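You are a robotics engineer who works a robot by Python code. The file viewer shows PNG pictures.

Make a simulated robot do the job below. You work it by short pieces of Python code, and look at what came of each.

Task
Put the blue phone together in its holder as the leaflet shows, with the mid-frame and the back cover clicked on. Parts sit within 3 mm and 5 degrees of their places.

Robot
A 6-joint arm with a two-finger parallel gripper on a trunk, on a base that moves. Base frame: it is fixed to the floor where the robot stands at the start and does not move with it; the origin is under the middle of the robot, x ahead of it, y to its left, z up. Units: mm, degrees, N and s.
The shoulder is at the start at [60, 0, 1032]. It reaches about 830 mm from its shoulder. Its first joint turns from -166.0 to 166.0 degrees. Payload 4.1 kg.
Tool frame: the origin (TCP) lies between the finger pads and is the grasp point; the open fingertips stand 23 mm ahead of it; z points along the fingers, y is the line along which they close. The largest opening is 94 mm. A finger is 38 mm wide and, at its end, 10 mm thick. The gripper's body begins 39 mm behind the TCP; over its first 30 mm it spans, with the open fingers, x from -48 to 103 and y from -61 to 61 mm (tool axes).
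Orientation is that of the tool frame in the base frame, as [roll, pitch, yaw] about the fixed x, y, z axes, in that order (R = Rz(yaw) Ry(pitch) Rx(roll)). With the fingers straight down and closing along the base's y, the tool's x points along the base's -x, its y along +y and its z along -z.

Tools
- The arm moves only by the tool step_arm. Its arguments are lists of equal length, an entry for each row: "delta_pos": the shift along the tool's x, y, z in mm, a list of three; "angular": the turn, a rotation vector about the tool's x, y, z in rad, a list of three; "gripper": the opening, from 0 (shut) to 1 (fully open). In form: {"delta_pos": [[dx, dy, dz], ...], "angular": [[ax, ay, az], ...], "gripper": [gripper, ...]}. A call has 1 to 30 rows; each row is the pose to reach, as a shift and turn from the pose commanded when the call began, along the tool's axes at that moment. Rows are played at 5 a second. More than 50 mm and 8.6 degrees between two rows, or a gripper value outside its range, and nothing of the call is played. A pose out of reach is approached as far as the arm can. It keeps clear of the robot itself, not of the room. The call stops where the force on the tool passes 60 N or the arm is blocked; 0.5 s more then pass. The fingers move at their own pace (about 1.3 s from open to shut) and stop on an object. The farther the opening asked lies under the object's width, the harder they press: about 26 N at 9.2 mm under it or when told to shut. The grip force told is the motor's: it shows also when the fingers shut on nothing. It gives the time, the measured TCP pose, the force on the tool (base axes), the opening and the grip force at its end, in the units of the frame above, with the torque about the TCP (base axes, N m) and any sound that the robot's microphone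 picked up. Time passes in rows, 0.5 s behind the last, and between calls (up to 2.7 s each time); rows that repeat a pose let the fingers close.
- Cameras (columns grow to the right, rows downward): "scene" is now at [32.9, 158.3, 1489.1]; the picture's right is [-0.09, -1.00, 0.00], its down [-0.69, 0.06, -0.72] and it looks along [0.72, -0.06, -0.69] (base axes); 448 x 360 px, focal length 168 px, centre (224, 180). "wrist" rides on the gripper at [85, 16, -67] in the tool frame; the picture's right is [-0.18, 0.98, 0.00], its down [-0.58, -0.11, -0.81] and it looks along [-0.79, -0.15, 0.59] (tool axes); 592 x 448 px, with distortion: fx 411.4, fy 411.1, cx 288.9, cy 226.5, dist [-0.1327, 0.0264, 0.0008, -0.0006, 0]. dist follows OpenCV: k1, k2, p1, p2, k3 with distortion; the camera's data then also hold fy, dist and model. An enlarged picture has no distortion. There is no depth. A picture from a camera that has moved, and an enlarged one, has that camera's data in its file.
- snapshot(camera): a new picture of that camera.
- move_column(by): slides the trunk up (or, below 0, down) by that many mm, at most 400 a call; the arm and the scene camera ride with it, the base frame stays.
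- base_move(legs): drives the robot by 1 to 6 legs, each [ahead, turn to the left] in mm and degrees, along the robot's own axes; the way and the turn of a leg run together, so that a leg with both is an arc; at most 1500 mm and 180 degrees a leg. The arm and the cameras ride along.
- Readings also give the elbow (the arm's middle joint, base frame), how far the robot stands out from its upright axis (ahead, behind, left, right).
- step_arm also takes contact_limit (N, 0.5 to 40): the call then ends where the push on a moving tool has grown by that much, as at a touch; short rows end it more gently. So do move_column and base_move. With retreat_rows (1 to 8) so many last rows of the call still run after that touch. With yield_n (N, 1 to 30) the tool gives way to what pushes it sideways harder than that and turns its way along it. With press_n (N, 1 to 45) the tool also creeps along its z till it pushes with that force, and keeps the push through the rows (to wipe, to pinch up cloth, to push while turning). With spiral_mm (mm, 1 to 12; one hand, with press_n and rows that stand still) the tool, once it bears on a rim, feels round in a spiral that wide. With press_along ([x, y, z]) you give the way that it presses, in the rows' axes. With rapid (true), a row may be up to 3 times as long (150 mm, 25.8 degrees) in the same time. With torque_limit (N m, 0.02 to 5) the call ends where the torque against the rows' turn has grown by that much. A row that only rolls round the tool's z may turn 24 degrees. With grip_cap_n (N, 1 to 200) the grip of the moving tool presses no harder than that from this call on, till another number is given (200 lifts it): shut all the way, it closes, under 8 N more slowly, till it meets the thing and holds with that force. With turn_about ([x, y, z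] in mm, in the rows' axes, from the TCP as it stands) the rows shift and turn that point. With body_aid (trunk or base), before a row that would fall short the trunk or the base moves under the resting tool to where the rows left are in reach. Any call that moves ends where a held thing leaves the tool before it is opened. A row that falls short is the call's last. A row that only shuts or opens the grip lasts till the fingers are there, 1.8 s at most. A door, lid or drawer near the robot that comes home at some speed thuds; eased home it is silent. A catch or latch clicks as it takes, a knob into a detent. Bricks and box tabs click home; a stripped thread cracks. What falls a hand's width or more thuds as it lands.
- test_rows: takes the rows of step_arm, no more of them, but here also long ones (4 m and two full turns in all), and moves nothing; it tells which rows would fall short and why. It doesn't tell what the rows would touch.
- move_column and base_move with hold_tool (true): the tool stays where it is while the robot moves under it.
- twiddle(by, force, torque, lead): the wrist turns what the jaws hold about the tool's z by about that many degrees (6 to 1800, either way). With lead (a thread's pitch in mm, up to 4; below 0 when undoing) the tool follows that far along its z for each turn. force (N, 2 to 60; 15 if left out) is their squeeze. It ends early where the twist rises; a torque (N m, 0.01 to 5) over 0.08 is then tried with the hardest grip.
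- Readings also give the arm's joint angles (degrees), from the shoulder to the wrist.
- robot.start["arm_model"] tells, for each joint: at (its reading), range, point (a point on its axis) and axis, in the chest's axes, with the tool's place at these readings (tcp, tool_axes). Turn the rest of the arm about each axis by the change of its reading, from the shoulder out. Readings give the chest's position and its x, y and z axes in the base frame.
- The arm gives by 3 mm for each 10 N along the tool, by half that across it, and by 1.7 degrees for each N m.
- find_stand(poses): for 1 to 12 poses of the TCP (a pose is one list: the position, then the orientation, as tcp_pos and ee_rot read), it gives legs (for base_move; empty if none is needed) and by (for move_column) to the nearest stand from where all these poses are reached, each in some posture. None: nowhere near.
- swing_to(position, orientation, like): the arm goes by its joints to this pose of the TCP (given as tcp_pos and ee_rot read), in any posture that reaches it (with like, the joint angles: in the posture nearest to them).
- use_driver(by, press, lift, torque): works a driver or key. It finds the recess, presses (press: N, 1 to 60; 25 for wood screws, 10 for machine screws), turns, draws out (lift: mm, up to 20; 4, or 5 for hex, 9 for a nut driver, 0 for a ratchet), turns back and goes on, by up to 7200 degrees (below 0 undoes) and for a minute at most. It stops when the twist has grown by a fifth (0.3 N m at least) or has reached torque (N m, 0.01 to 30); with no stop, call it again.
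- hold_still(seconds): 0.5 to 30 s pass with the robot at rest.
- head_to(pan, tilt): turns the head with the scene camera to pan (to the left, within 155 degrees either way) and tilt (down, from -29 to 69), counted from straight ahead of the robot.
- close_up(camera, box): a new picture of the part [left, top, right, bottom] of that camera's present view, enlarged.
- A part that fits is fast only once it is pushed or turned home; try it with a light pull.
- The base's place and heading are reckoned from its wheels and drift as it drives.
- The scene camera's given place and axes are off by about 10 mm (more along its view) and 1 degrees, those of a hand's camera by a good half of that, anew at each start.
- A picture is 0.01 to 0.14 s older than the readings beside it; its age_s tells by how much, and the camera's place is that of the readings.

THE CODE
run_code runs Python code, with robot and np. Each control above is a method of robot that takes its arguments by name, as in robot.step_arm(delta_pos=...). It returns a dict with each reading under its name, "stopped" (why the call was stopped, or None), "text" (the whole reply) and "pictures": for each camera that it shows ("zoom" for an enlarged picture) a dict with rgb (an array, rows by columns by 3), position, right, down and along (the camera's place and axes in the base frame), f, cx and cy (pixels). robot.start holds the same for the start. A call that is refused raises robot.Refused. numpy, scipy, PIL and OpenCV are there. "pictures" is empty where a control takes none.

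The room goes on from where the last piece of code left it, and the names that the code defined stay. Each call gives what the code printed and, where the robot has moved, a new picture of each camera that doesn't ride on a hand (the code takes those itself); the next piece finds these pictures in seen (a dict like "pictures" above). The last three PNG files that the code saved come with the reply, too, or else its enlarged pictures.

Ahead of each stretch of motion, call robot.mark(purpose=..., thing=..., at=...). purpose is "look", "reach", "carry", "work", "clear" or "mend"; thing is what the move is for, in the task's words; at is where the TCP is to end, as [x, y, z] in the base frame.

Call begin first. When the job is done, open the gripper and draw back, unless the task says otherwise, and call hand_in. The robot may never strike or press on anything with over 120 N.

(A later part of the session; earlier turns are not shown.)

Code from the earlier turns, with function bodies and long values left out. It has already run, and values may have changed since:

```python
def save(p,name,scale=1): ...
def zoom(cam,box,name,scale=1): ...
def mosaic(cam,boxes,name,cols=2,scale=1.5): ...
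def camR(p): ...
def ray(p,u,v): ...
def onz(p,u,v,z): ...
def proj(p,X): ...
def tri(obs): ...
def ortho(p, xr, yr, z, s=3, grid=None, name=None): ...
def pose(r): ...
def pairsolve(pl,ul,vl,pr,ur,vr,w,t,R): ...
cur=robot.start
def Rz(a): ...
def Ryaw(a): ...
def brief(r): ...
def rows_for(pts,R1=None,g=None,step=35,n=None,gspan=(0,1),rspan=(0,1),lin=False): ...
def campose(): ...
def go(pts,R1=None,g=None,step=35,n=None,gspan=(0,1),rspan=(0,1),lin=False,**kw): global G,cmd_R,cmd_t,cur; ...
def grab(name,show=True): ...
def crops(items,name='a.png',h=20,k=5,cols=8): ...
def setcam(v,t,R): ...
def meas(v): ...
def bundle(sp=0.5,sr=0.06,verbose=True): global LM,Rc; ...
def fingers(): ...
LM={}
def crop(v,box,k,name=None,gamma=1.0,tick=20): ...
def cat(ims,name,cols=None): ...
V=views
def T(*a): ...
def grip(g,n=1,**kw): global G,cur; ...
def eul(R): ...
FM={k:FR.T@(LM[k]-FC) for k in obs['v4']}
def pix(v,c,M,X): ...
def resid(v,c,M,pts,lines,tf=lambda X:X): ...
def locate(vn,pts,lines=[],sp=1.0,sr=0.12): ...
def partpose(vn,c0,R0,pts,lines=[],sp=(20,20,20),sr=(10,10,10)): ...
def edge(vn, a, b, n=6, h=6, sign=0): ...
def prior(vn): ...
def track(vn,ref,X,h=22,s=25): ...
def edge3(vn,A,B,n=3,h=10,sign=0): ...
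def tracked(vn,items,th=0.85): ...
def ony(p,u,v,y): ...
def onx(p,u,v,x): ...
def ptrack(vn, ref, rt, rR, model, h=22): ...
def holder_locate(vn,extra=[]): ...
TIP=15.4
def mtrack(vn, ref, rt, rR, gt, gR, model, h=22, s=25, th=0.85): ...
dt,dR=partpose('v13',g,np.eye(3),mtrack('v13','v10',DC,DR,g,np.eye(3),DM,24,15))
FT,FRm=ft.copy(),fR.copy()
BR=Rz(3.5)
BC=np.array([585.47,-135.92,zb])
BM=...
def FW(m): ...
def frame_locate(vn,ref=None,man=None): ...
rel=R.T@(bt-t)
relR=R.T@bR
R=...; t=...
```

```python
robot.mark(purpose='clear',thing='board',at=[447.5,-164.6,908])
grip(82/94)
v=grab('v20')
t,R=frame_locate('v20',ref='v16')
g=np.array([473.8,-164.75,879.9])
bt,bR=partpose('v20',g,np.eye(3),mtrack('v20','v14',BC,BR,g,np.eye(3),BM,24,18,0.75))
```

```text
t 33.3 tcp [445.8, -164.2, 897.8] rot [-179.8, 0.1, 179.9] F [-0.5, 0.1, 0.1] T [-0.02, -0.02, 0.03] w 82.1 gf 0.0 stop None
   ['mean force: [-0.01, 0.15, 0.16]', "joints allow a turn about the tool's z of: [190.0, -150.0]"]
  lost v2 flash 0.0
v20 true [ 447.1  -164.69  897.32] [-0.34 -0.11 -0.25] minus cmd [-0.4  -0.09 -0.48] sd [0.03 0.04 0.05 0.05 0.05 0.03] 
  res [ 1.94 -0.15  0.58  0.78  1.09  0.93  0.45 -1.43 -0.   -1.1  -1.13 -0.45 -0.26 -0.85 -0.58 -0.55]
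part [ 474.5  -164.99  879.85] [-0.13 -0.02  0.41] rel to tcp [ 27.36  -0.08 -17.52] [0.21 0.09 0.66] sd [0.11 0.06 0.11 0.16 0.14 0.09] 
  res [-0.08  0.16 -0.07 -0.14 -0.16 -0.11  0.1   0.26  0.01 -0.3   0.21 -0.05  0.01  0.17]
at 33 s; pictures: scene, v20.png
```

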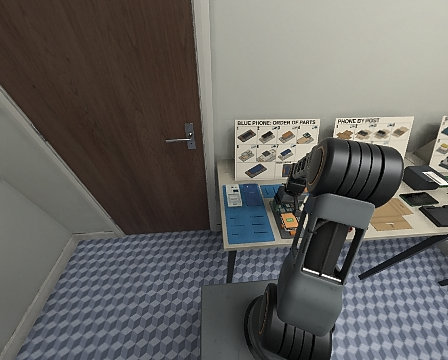

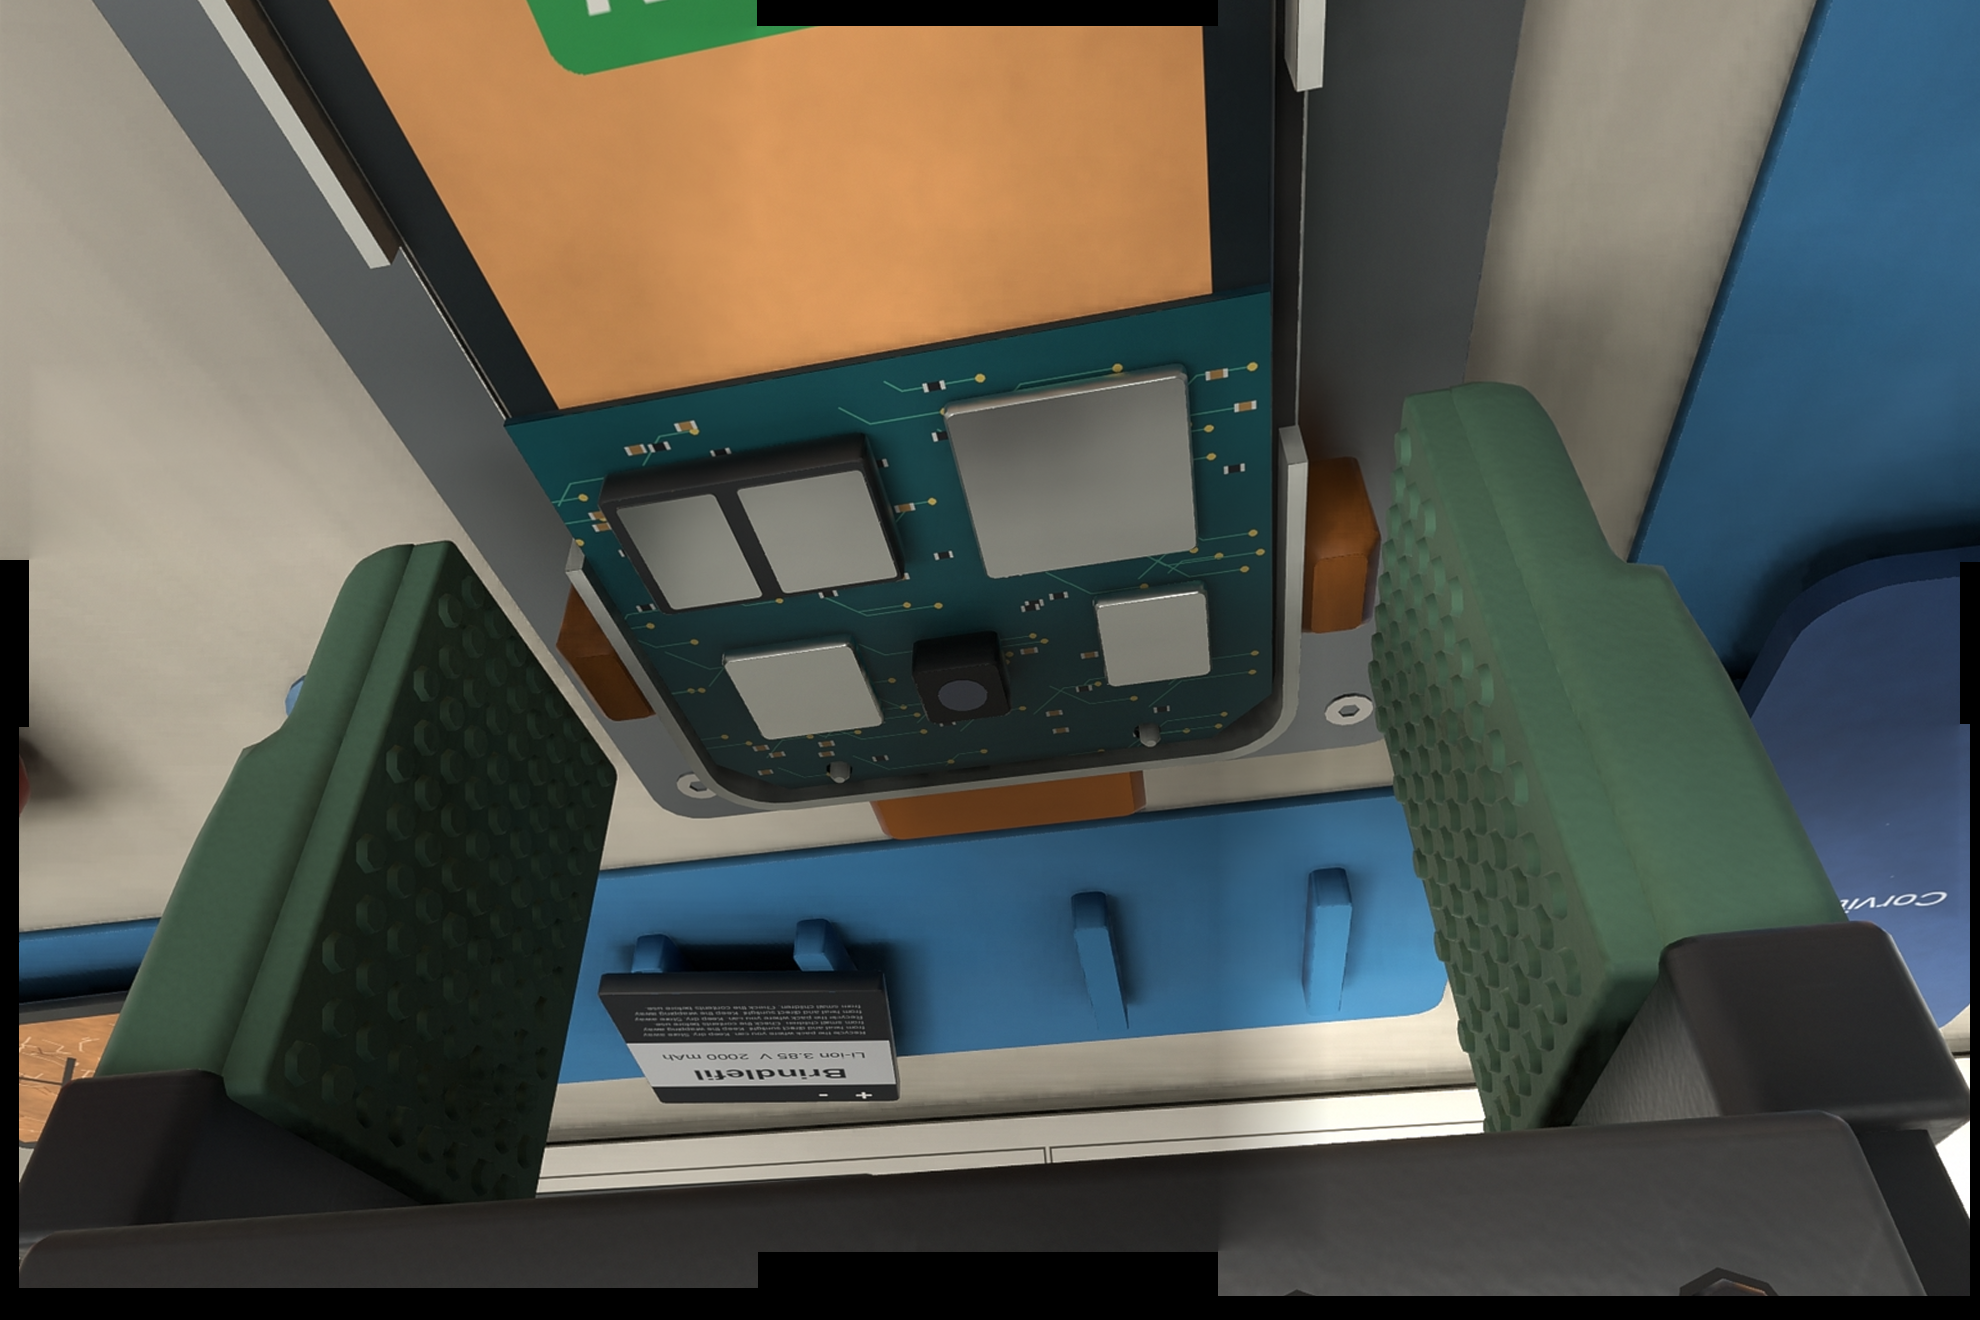

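```python
pts=tracked('v20',[('v6','bplus',10),('v9','sFL',16),('v9','gE1',12),('v9','gE2',12)],0.8)
x=447
t,R=locate('v20',pts,[edge3('v20',[x-35,-113.15,865.3],[x-8,-113.2,865.3],3,5),edge3('v20',[x-50,-217.15,865.3],[x-8,-217.15,865.3],3,5)])
man=dict(n1=(1298,91.5),n0=(1322.5,87),m1=(390,264),m0=(371,267.5),n2=(1288,463.5),n3=(1306.5,461),m2=(582,569.5),m3=(566,571.5))
crops([(V['v20'],k,*uv) for k,uv in man.items()],'h.png')
ft,fR=partpose('v20',FT,np.eye(3),[(FM[k],uv) for k,uv in man.items()],[([69,-20,0],[69,20,0],edge('v20',(890,798),(1120,772),3,3))],sp=(1,1,.2),sr=(.1,.1,1))
cat([crop('v3',(890,880,1270,1175),3.6,gamma=1.3),crop('v4',(855,995,1295,1180),3.6,gamma=1.3)],'e.png',1)
```

```text
lost v9 gE2 0.0
v20 true [ 447.01 -164.87  897.43] [-0.15 -0.17 -0.11] minus cmd [-0.49 -0.27 -0.37] sd [0.2  0.08 0.06 0.09 0.06 0.04] 
  res [ 0.46 -0.61  0.58 -0.46 -1.09  1.19  0.03  0.02 -0.24  0.47  0.01 -0.19]
part [ 410.26 -164.88  881.93] [-0.1   0.12  0.03] rel to tcp [-36.8   -0.04 -15.39] [0.04 0.28 0.14] sd [0.04 0.03 0.06 0.08 0.05 0.05] 
  res [-0.83 -0.75 -0.49  1.03  0.16 -0.38  0.32  0.21  0.69  0.    1.09  0.12 -0.59 -0.84 -0.16 -0.29 -0.72 -0.33  0.06]
at 33 s; pictures: h.png
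```

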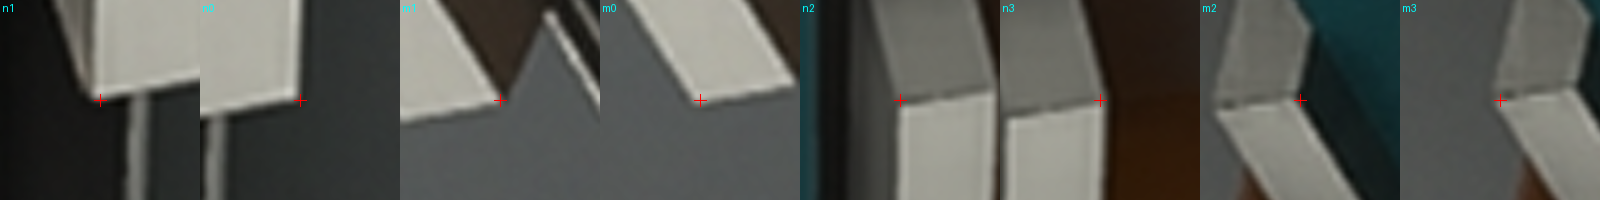

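```python
FT,FRm=ft.copy(),Rz(0.03)
_n=[0]
def nm():
    _n[0]+=1;return 'p%d.png'%_n[0]
crop('v3',(890,880,1270,1175),4,nm(),gamma=1.3);crop('v4',(855,995,1295,1180),4,nm(),gamma=1.3)
cat([crop('v2',(1350,820,1530,1090),4,gamma=1.5),crop('v0',(1880,420,1980,610),5.6,gamma=1.2)],nm())
```

```text
at 33 s; pictures: p1.png, p2.png, p3.png
```

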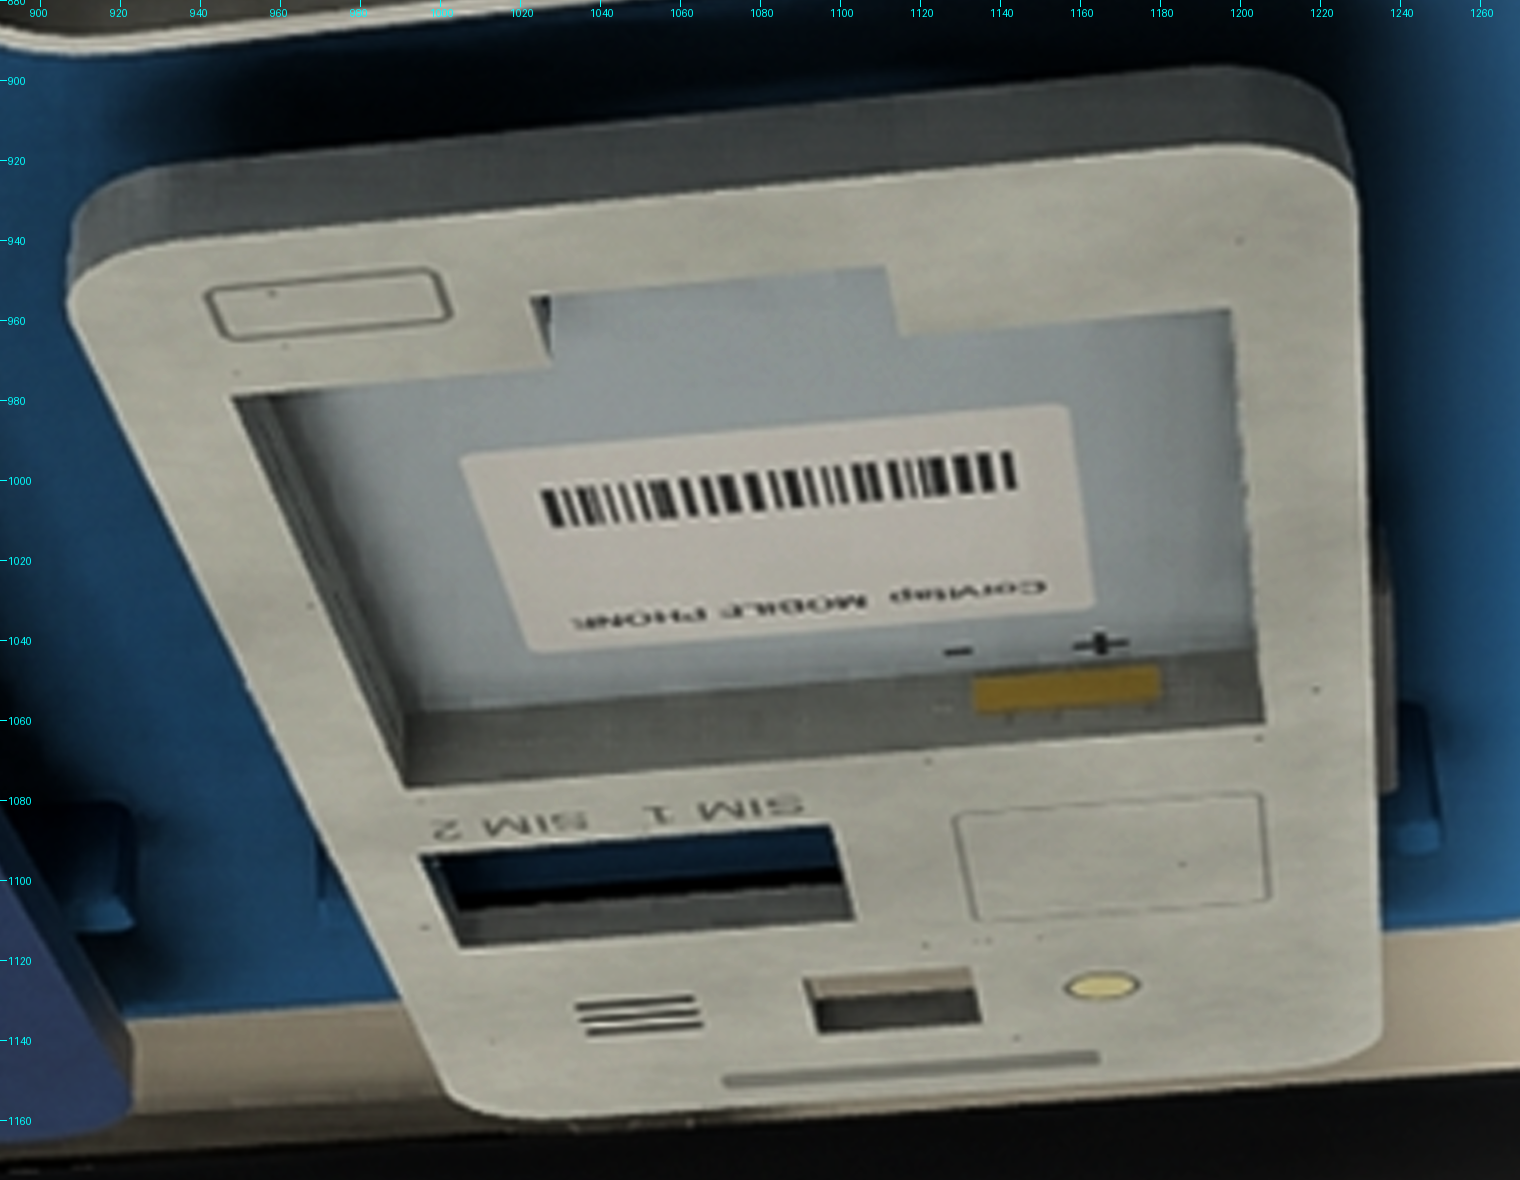

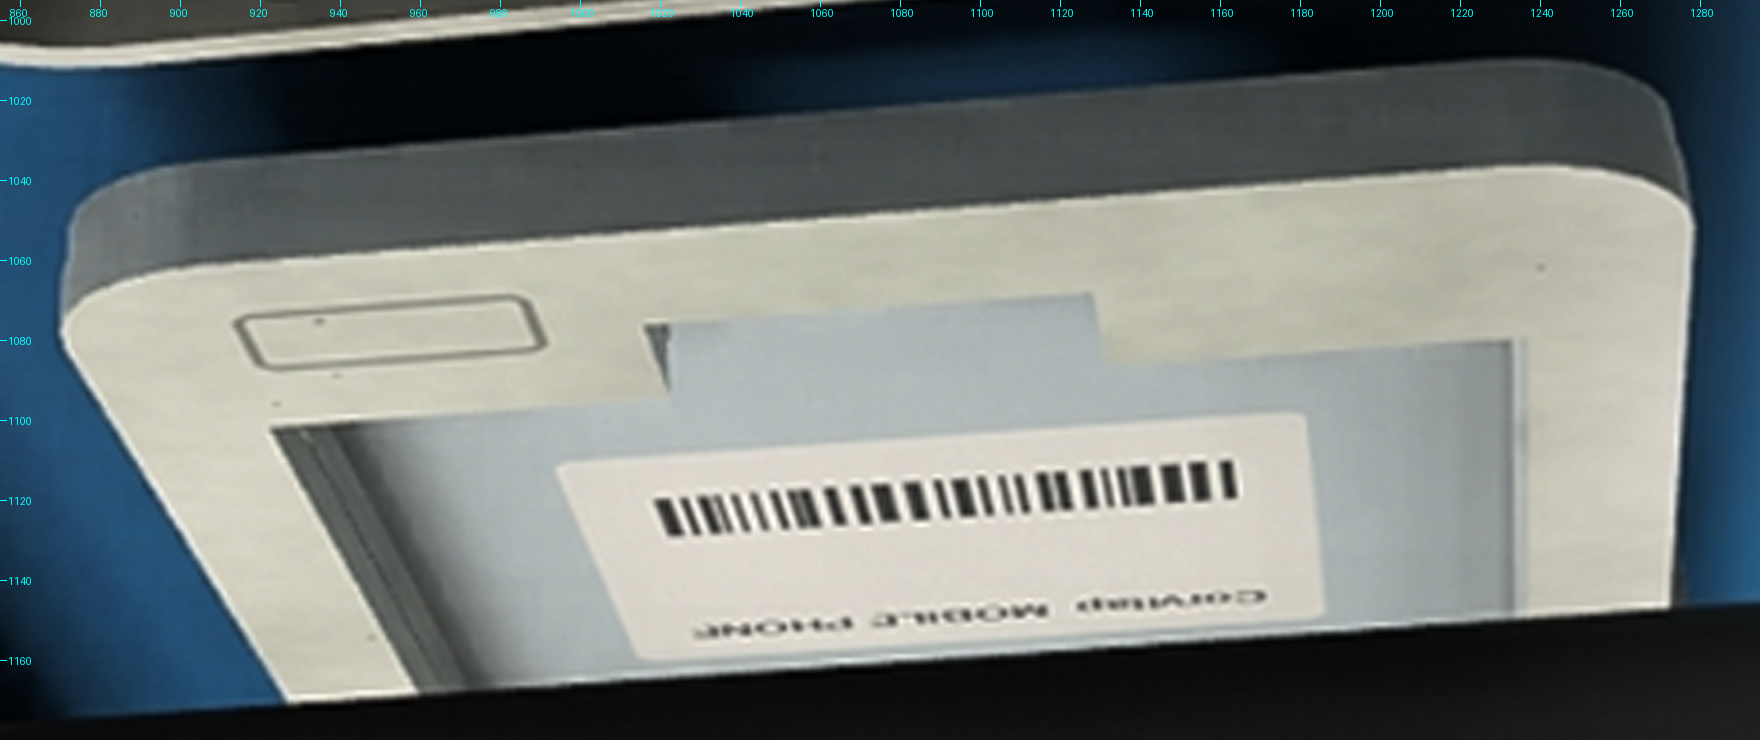

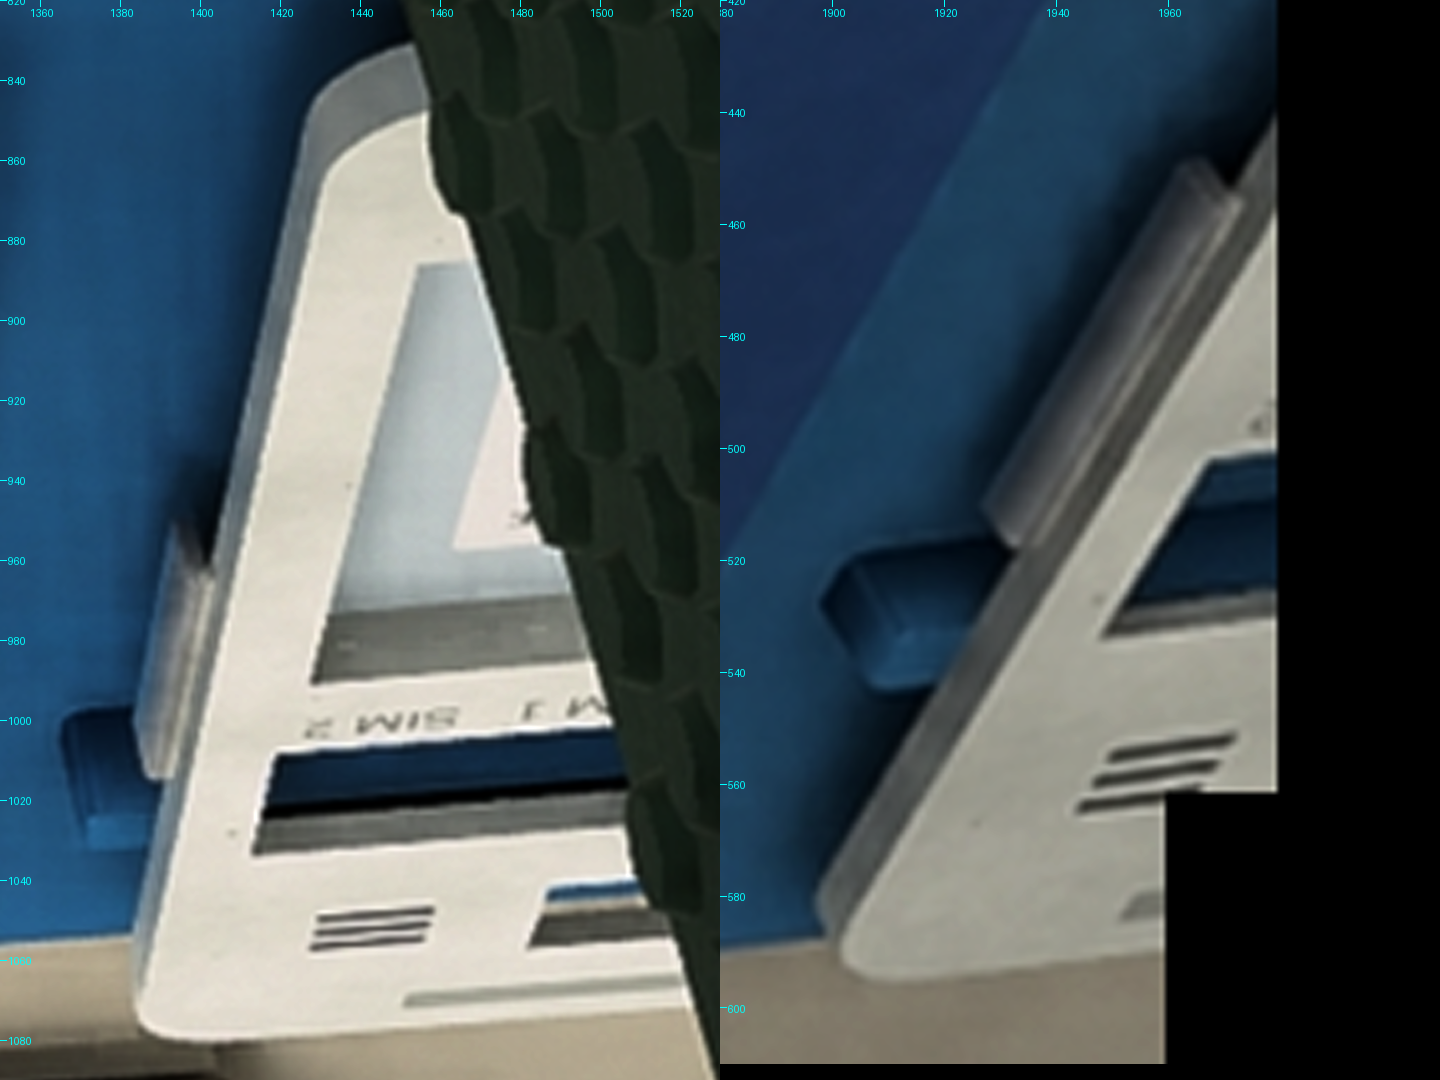

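```python
for a,b in[((947.5,979),(1454,886)),((991,1077),(1427.5,991)),((994.5,1093.3),(1419,1008)),((1005,1116.5),(1413,1034)),((1050,1133.7),(1443,1052))]: print(T('v3',*a,'v2',*b))
print('tab far top outer',T('v0',1932,518,'v2',1387,1014.5),'near top',T('v0',1970,455,'v2',1399,961),'near bottom',T('v0',1964,448,'v2',1394,948))
print('label',T('v3',1023,1043,'v2',1463,957.5))
zm=T('v3',991,1077,'v2',1427.5,991)[0][2]
cat([ortho(V['v3'],(465,625),(5,95),zm,s=8,grid=10),ortho(V['v2'],(465,625),(-87,3),LM['flash'][2],s=8,grid=10)],nm())
```

```text
(array([496.61,  22.79, 871.42]), [0.03, 0.03])
(array([551.09,  22.79, 871.47]), [0.05, 0.05])
(array([561.98,  21.82, 871.29]), [0.04, 0.04])
(array([578.63,  21.84, 871.39]), [0.08, 0.08])
(array([593.89,  31.69, 871.32]), [0.01, 0.01])
tab far top outer (array([571.94,  15.  , 867.96]), [0.05, 0.05]) near top (array([541.03,  15.71, 867.25]), [0.1, 0.1]) near bottom (array([540.67,  15.19, 863.66]), [0.09, 0.09])
label (array([543.7 ,  31.94, 866.56]), [0.01, 0.01])
at 33 s; pictures: p4.png
```

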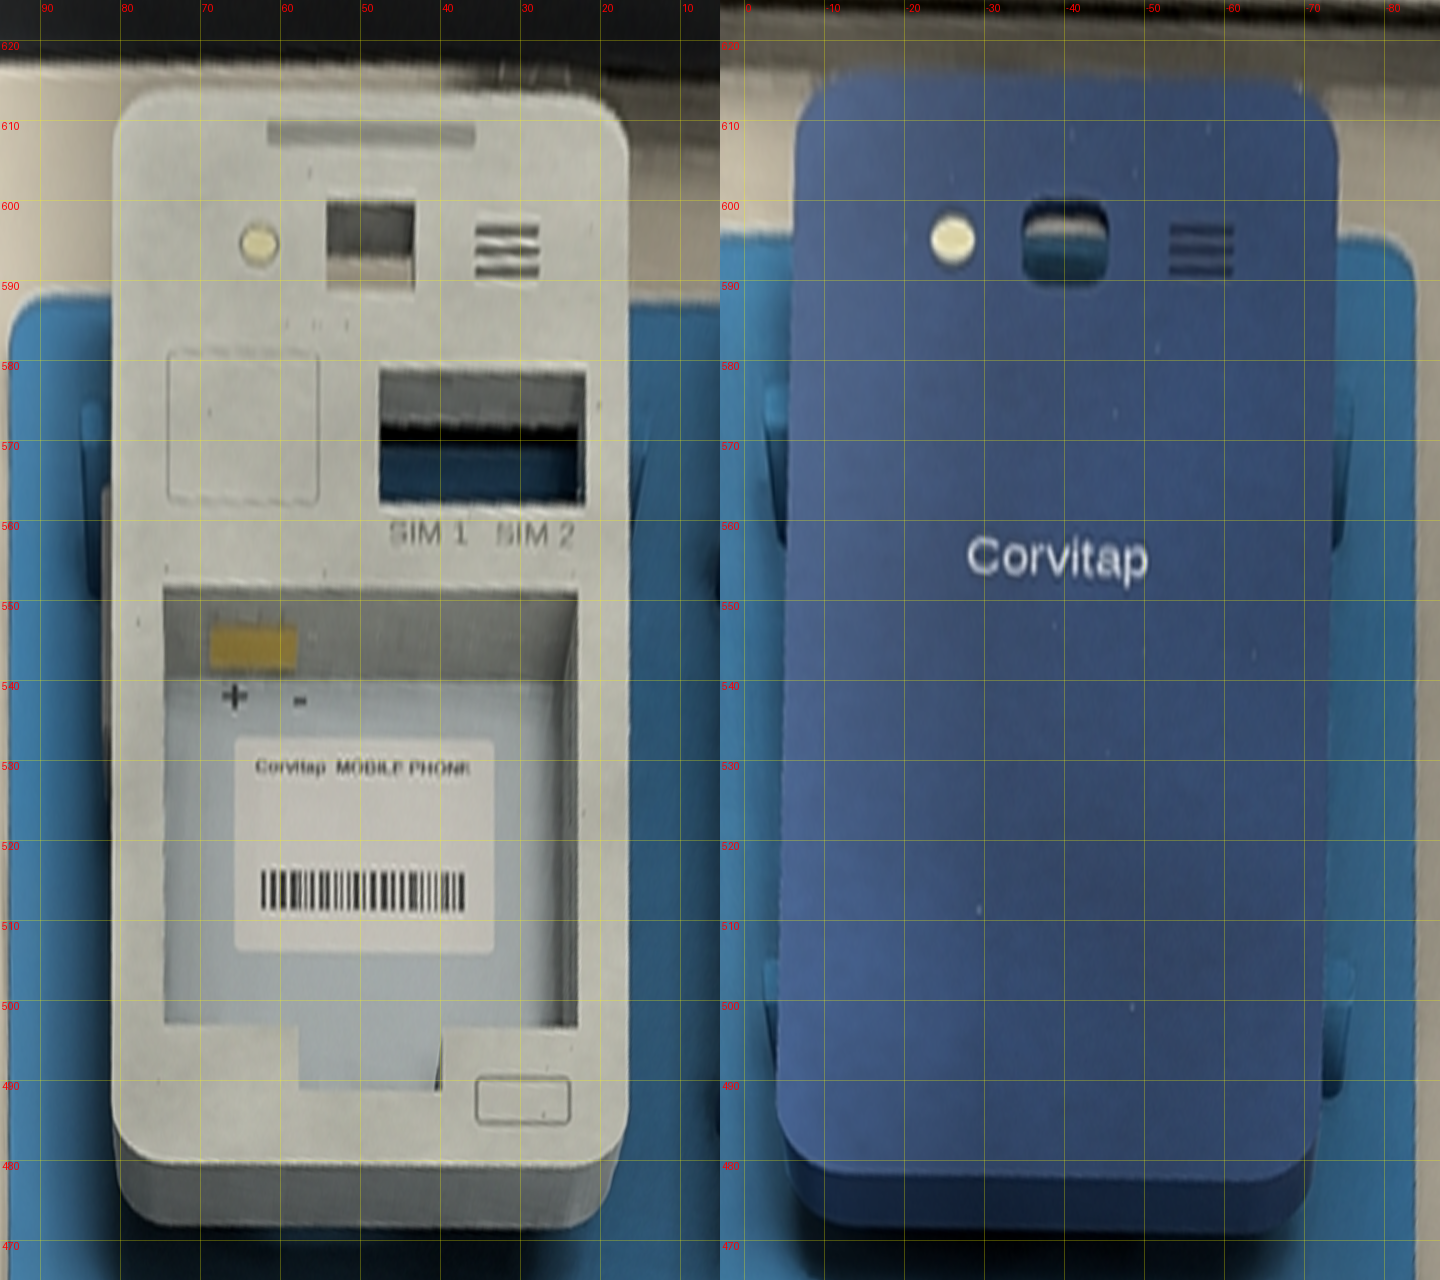

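```python
zm=871.4
robot.mark(purpose='reach',thing='mid-frame',at=[517,48.9,884.3])
go([[448.5,-162,909],[462,-120,917],[508,24,910],[517,48.9,893]],Ryaw(0.0),g=75/94,gspan=(0.3,0.8))
go([[517,48.9,884.4]],n=3,lin=True,contact_limit=4)
v=grab('v21');prior('v21')
```

```text
t 36.1 tcp [515.6, 49.4, 894.0] rot [-179.7, 0.1, 179.9] F [-0.2, 0.2, 0.6] T [-0.01, -0.01, 0.02] w 74.7 gf 0.1 stop None
   ["joints allow a turn about the tool's z of: [160.0, -170.0]"]
   cmd [517.   48.9 893. ] cam-based [517.4  48.5 892.8]
t 37.1 tcp [514.2, 48.7, 884.6] rot [-179.7, 0.0, 179.8] F [0.4, -0.2, 0.7] T [-0.02, -0.01, 0.02] w 74.7 gf 0.1 stop None
   ["joints allow a turn about the tool's z of: [160.0, -170.0]"]
   cmd [517.   48.9 884.4] cam-based [516.6  48.8 883.4]
at 37 s; pictures: scene, v21.png
```

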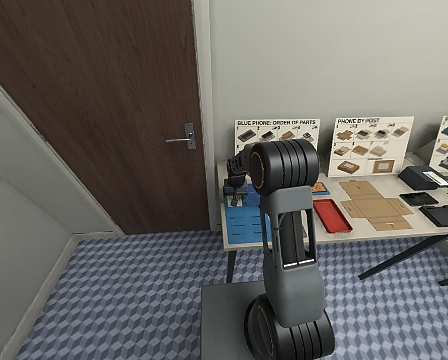

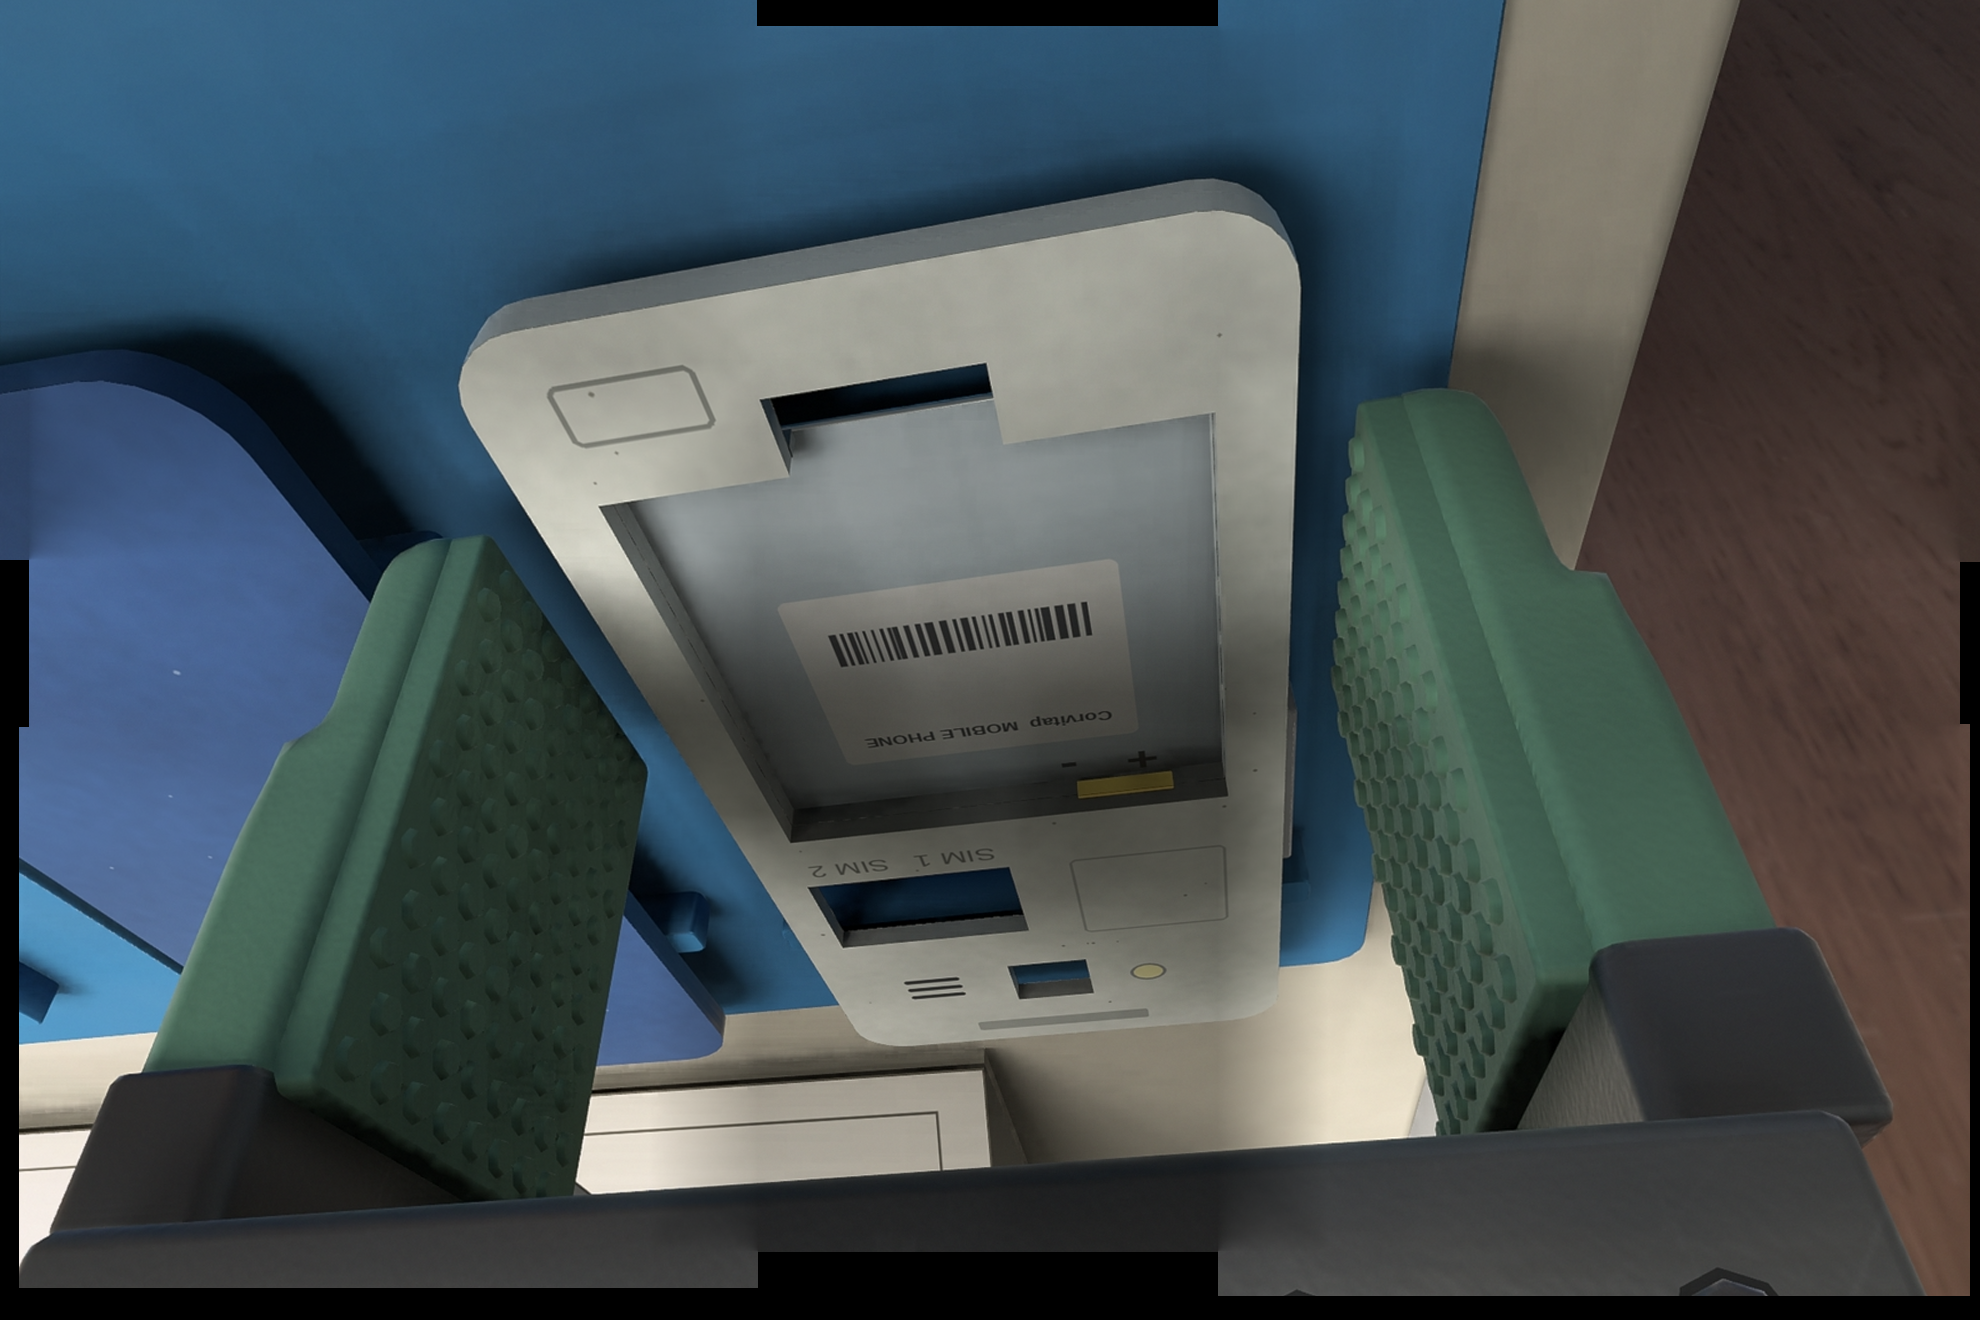

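```python
pp=[((947.5,979),(598.5,506.5)),((991,1077),(791,842.5)),((994.5,1093.3),(807.5,887.5)),((1005,1116.5),(843,947.5)),((1050,1133.7),(935,988)),((1206.3,1060.3),(1228,795.5)),((1199.8,940),(1219.5,335)),((958,953.3),(591,394.5)),((1165.3,1126.4),(1148.5,971.3))]
t,R=locate('v21',[(onz(V['v3'],*a,zm),b) for a,b in pp])
print('overlap',zm-(t[2]-TIP))
v=V['v21']
E={k:np.array([onz(v,*q,zm) for q in edge('v21',a,b,5,5)]) for k,(a,b) in dict(L=((1300,310),(1289,660)),L2=((1282,900),(1280,950)),R=((480,440),(830,995)),N=((540,326),(1170,216)),F=((920,1045),(1220,1020))).items()}
for k in E: print(k,E[k][:,:2].ravel())
print([onz(v,*uv,zm) for uv in[(598.5,506.5),(791,842.5),(1228,795.5),(1215,412)]])
```

```text
v21 true [516.91  48.7  884.  ] [-0.11 -0.02 -0.2 ] minus cmd [-0.09 -0.2  -0.4 ] sd [0.07 0.04 0.09 0.08 0.05 0.04] 
  res [-0.35 -0.11 -1.39 -0.44  0.35 -0.49 -0.34 -0.61  0.85  0.58  0.54 -0.51  0.04  0.85  0.22 -0.08  0.22  0.48]
overlap 2.7989521255803993
L [488.85  81.09 496.78  81.08 505.88  81.05 516.44  81.03 528.84  81.01]
L2 [577.39  80.9  580.76  80.88 584.26  80.89 587.86  80.87 591.59  80.85]
R [488.23  16.46 504.29  16.47 525.04  16.49 552.89  16.48 592.18  16.51]
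N [479.41  25.99 479.46  38.19 479.53  49.93 479.58  61.24 479.64  72.16]
F [612.97  25.07 613.15  37.14 613.32  49.02 613.5   60.71 613.57  72.21]
[array([496.74,  22.8 , 871.4 ]), array([551.27,  22.91, 871.4 ]), array([551.68,  74.65, 871.4 ]), array([496.94,  74.72, 871.4 ])]
at 37 s; pictures: none, as the robot has not moved
```

```python
MC=np.array([546.45,48.73,zm]);MR=Rz(-0.05)
MM={i:MR.T@(onz(V['v21'],*uv,zm)-MC) for i,uv in enumerate([(572,395),(697,418),(935,988),(1148.5,971.3),(965,858),(850,868),(1219.5,335),(1218,853)])}
grip(0.0,grip_cap_n=14)
if 61<cur['grip_width']<66:
    robot.mark(purpose='carry',thing='mid-frame',at=[380.7,-164.9,898])
    go([[515.5,47,905],[490,5,922],[392,-148,920],[380.7,-164.6,904]],Ryaw(0.25),step=35,rspan=(0.15,0.9))
v=grab('v22')
```

```text
t 38.3 tcp [515.3, 48.2, 886.1] rot [179.9, 0.1, 179.9] F [-0.1, 0.3, 0.2] T [-0.01, -0.02, -0.03] w 63.9 gf 11.6 stop None
   ['mean force: [-0.14, 0.16, 0.33]', "joints allow a turn about the tool's z of: [160.0, -170.0]"]
t 41.3 tcp [378.2, -163.3, 903.1] rot [-179.9, 0.1, -179.7] F [0.0, -0.5, 0.4] T [0.02, 0.02, -0.03] w 63.9 gf 12.2 stop None
   ["joints allow a turn about the tool's z of: [200.0, -140.0]"]
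   cmd [ 380.7 -164.6  904. ] cam-based [ 380.67 -163.23  902.6 ]
at 41 s; pictures: scene, v22.png
```

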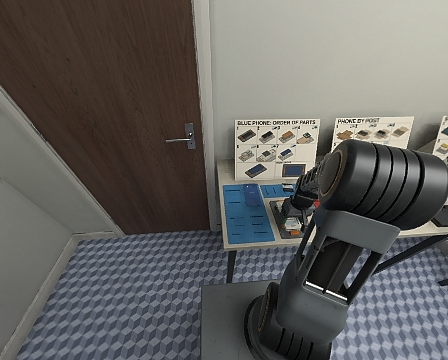

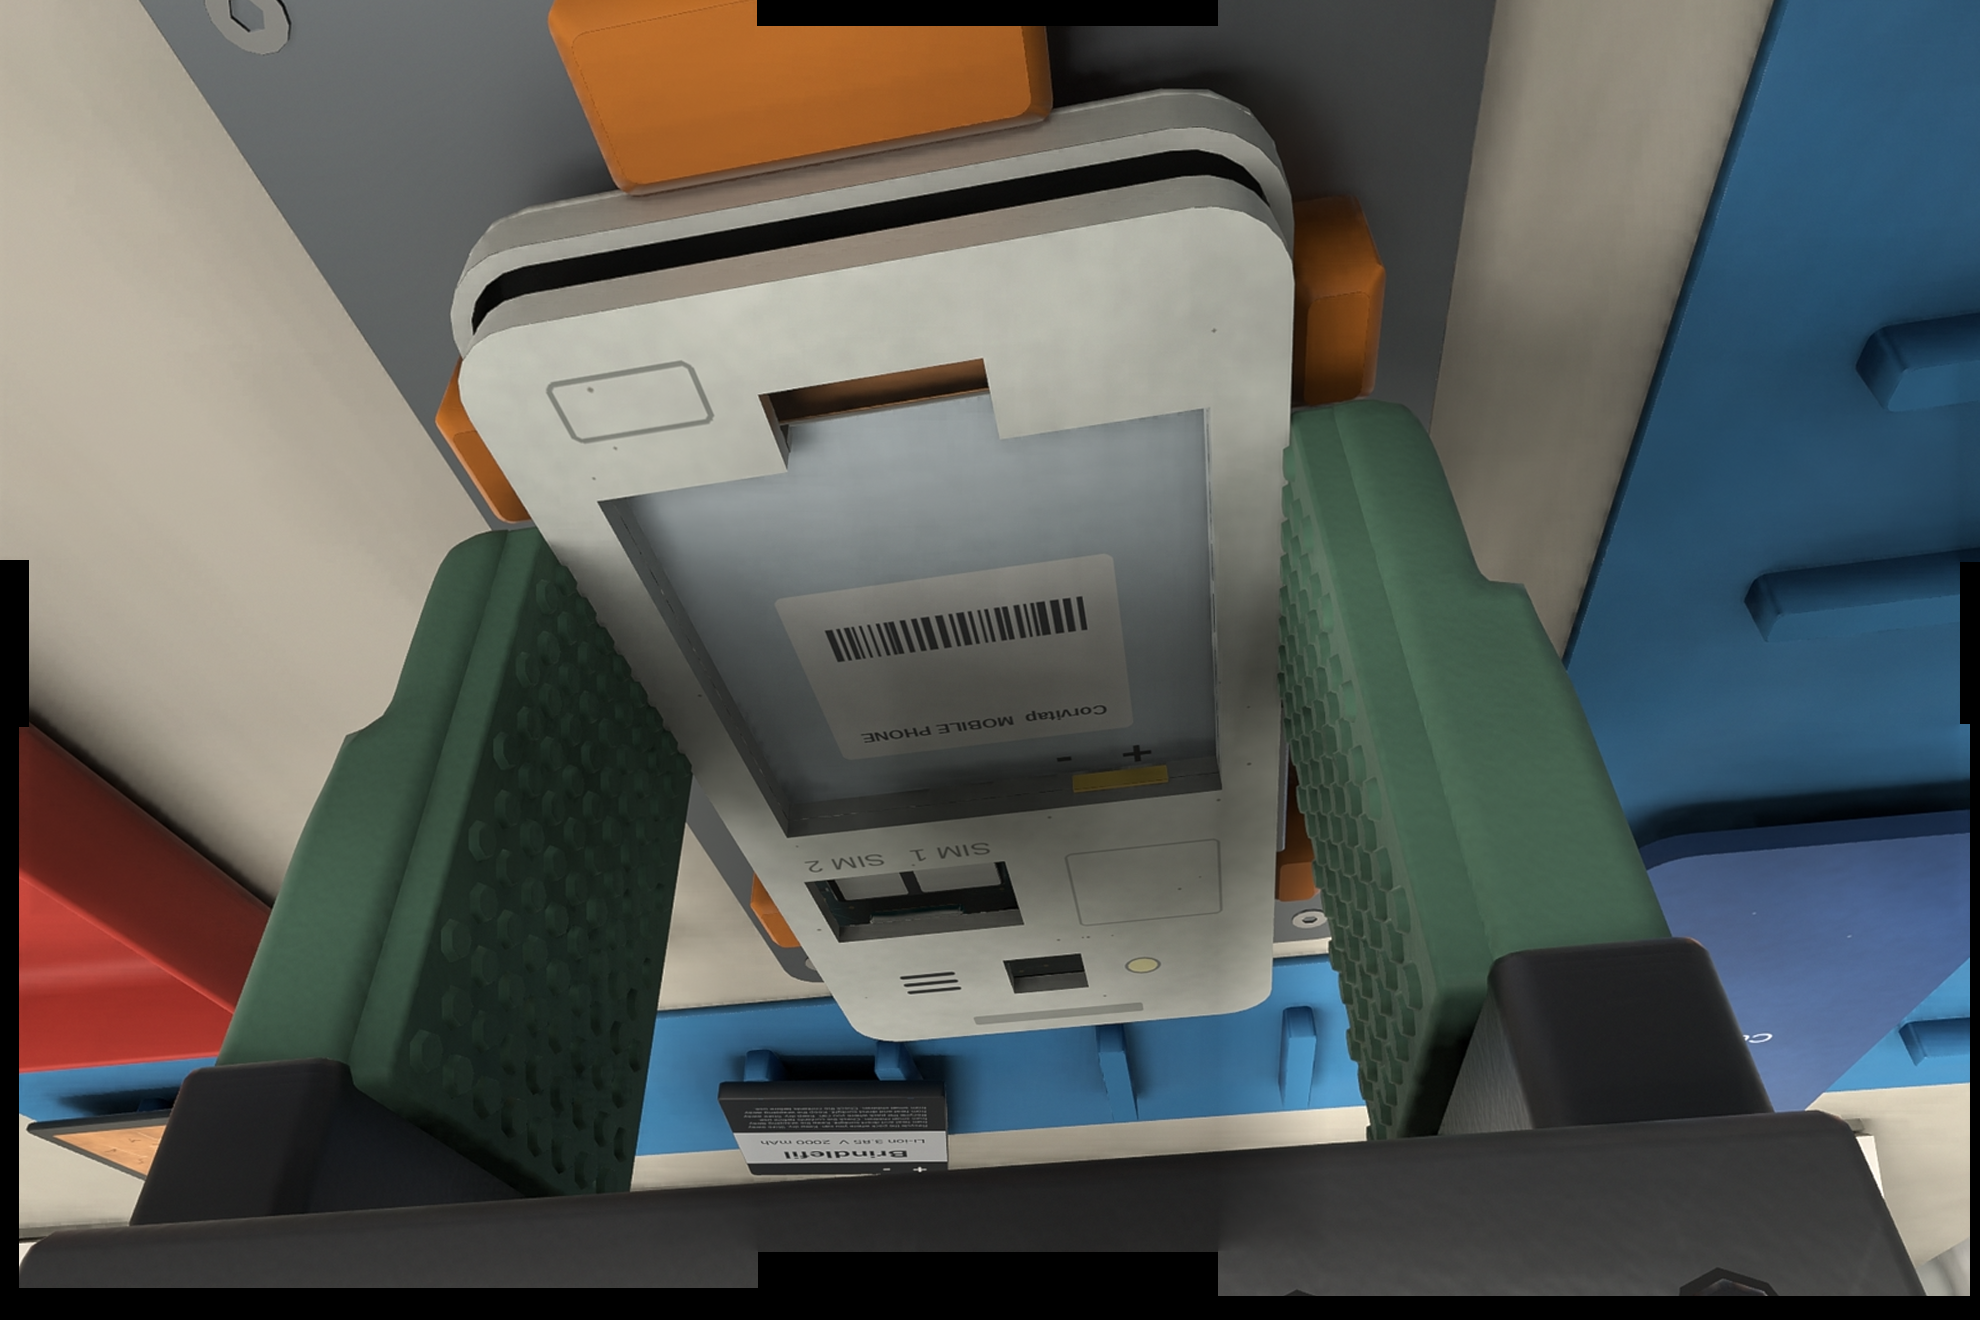

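```python
import io,contextlib
def near_locate(vn,extra=[],man=[]):
    prior(vn)
    pts=tracked(vn,[('v9','sFL',12),('v9','gNR',10)]+extra,0.8)+man
    with contextlib.redirect_stdout(io.StringIO()): locate(vn,pts)
    x=V[vn]['et'][0]
    ln=[edge3(vn,[x-40,-113.15,865.3],[x-12,-113.18,865.3],3,12),edge3(vn,[x-52,-217.15,865.3],[x-25,-217.15,865.3],3,12)]
    return locate(vn,pts,ln)
t,R=near_locate('v22',man=[(LM['sNR'],(247,12)),(LM['bplus'],(919.5,1169.5))])
g=t+[29.5,0,-13]
mt,mR=partpose('v22',g,np.eye(3),mtrack('v22','v21',MC,MR,g,np.eye(3),MM,24,18,0.8))
rel=R.T@(mt-t);relR=R.T@mR
v=V['v22']
print(np.array([onz(v,*q,FT[2]) for q in edge('v22',(560,260),(1150,156),3,5)]))
print(FT)
cat([ortho(v,(335,365),(-205,-125),FT[2],s=16,grid=5),ortho(v,(335,365),(-205,-125),(mt+mR@[-60,0,0])[2],s=16,grid=5)],nm(),1)
```

```text
lost v9 gNR 0.67
v22 true [ 380.4  -164.36  902.63] [-0.03 -0.26  0.52] minus cmd [-0.3   0.24 -1.37] sd [0.06 0.09 0.05 0.09 0.04 0.03] 
  res [ 0.37  0.52 -0.17  0.1  -0.71 -0.48 -3.83  2.5   1.83  0.4   0.19 -0.27]
  lost 4 0.0
  lost 7 0.0
part [ 410.03 -164.86  889.3 ] [-0.78 -0.11 -0.01] rel to tcp [ 29.57  -0.76 -13.46] [-0.75  0.15 -0.53] sd [0.09 0.05 0.09 0.15 0.07 0.05] 
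  res [-2.06 -0.36 -0.97 -0.23 -3.93  1.14 -5.63  0.31 12.68 -0.49  0.2   0.12]
[[ 342.77 -187.31  881.93]
 [ 342.71 -163.86  881.93]
 [ 342.66 -141.93  881.93]]
[ 410.26 -164.88  881.93]
at 41 s; pictures: p5.png
```

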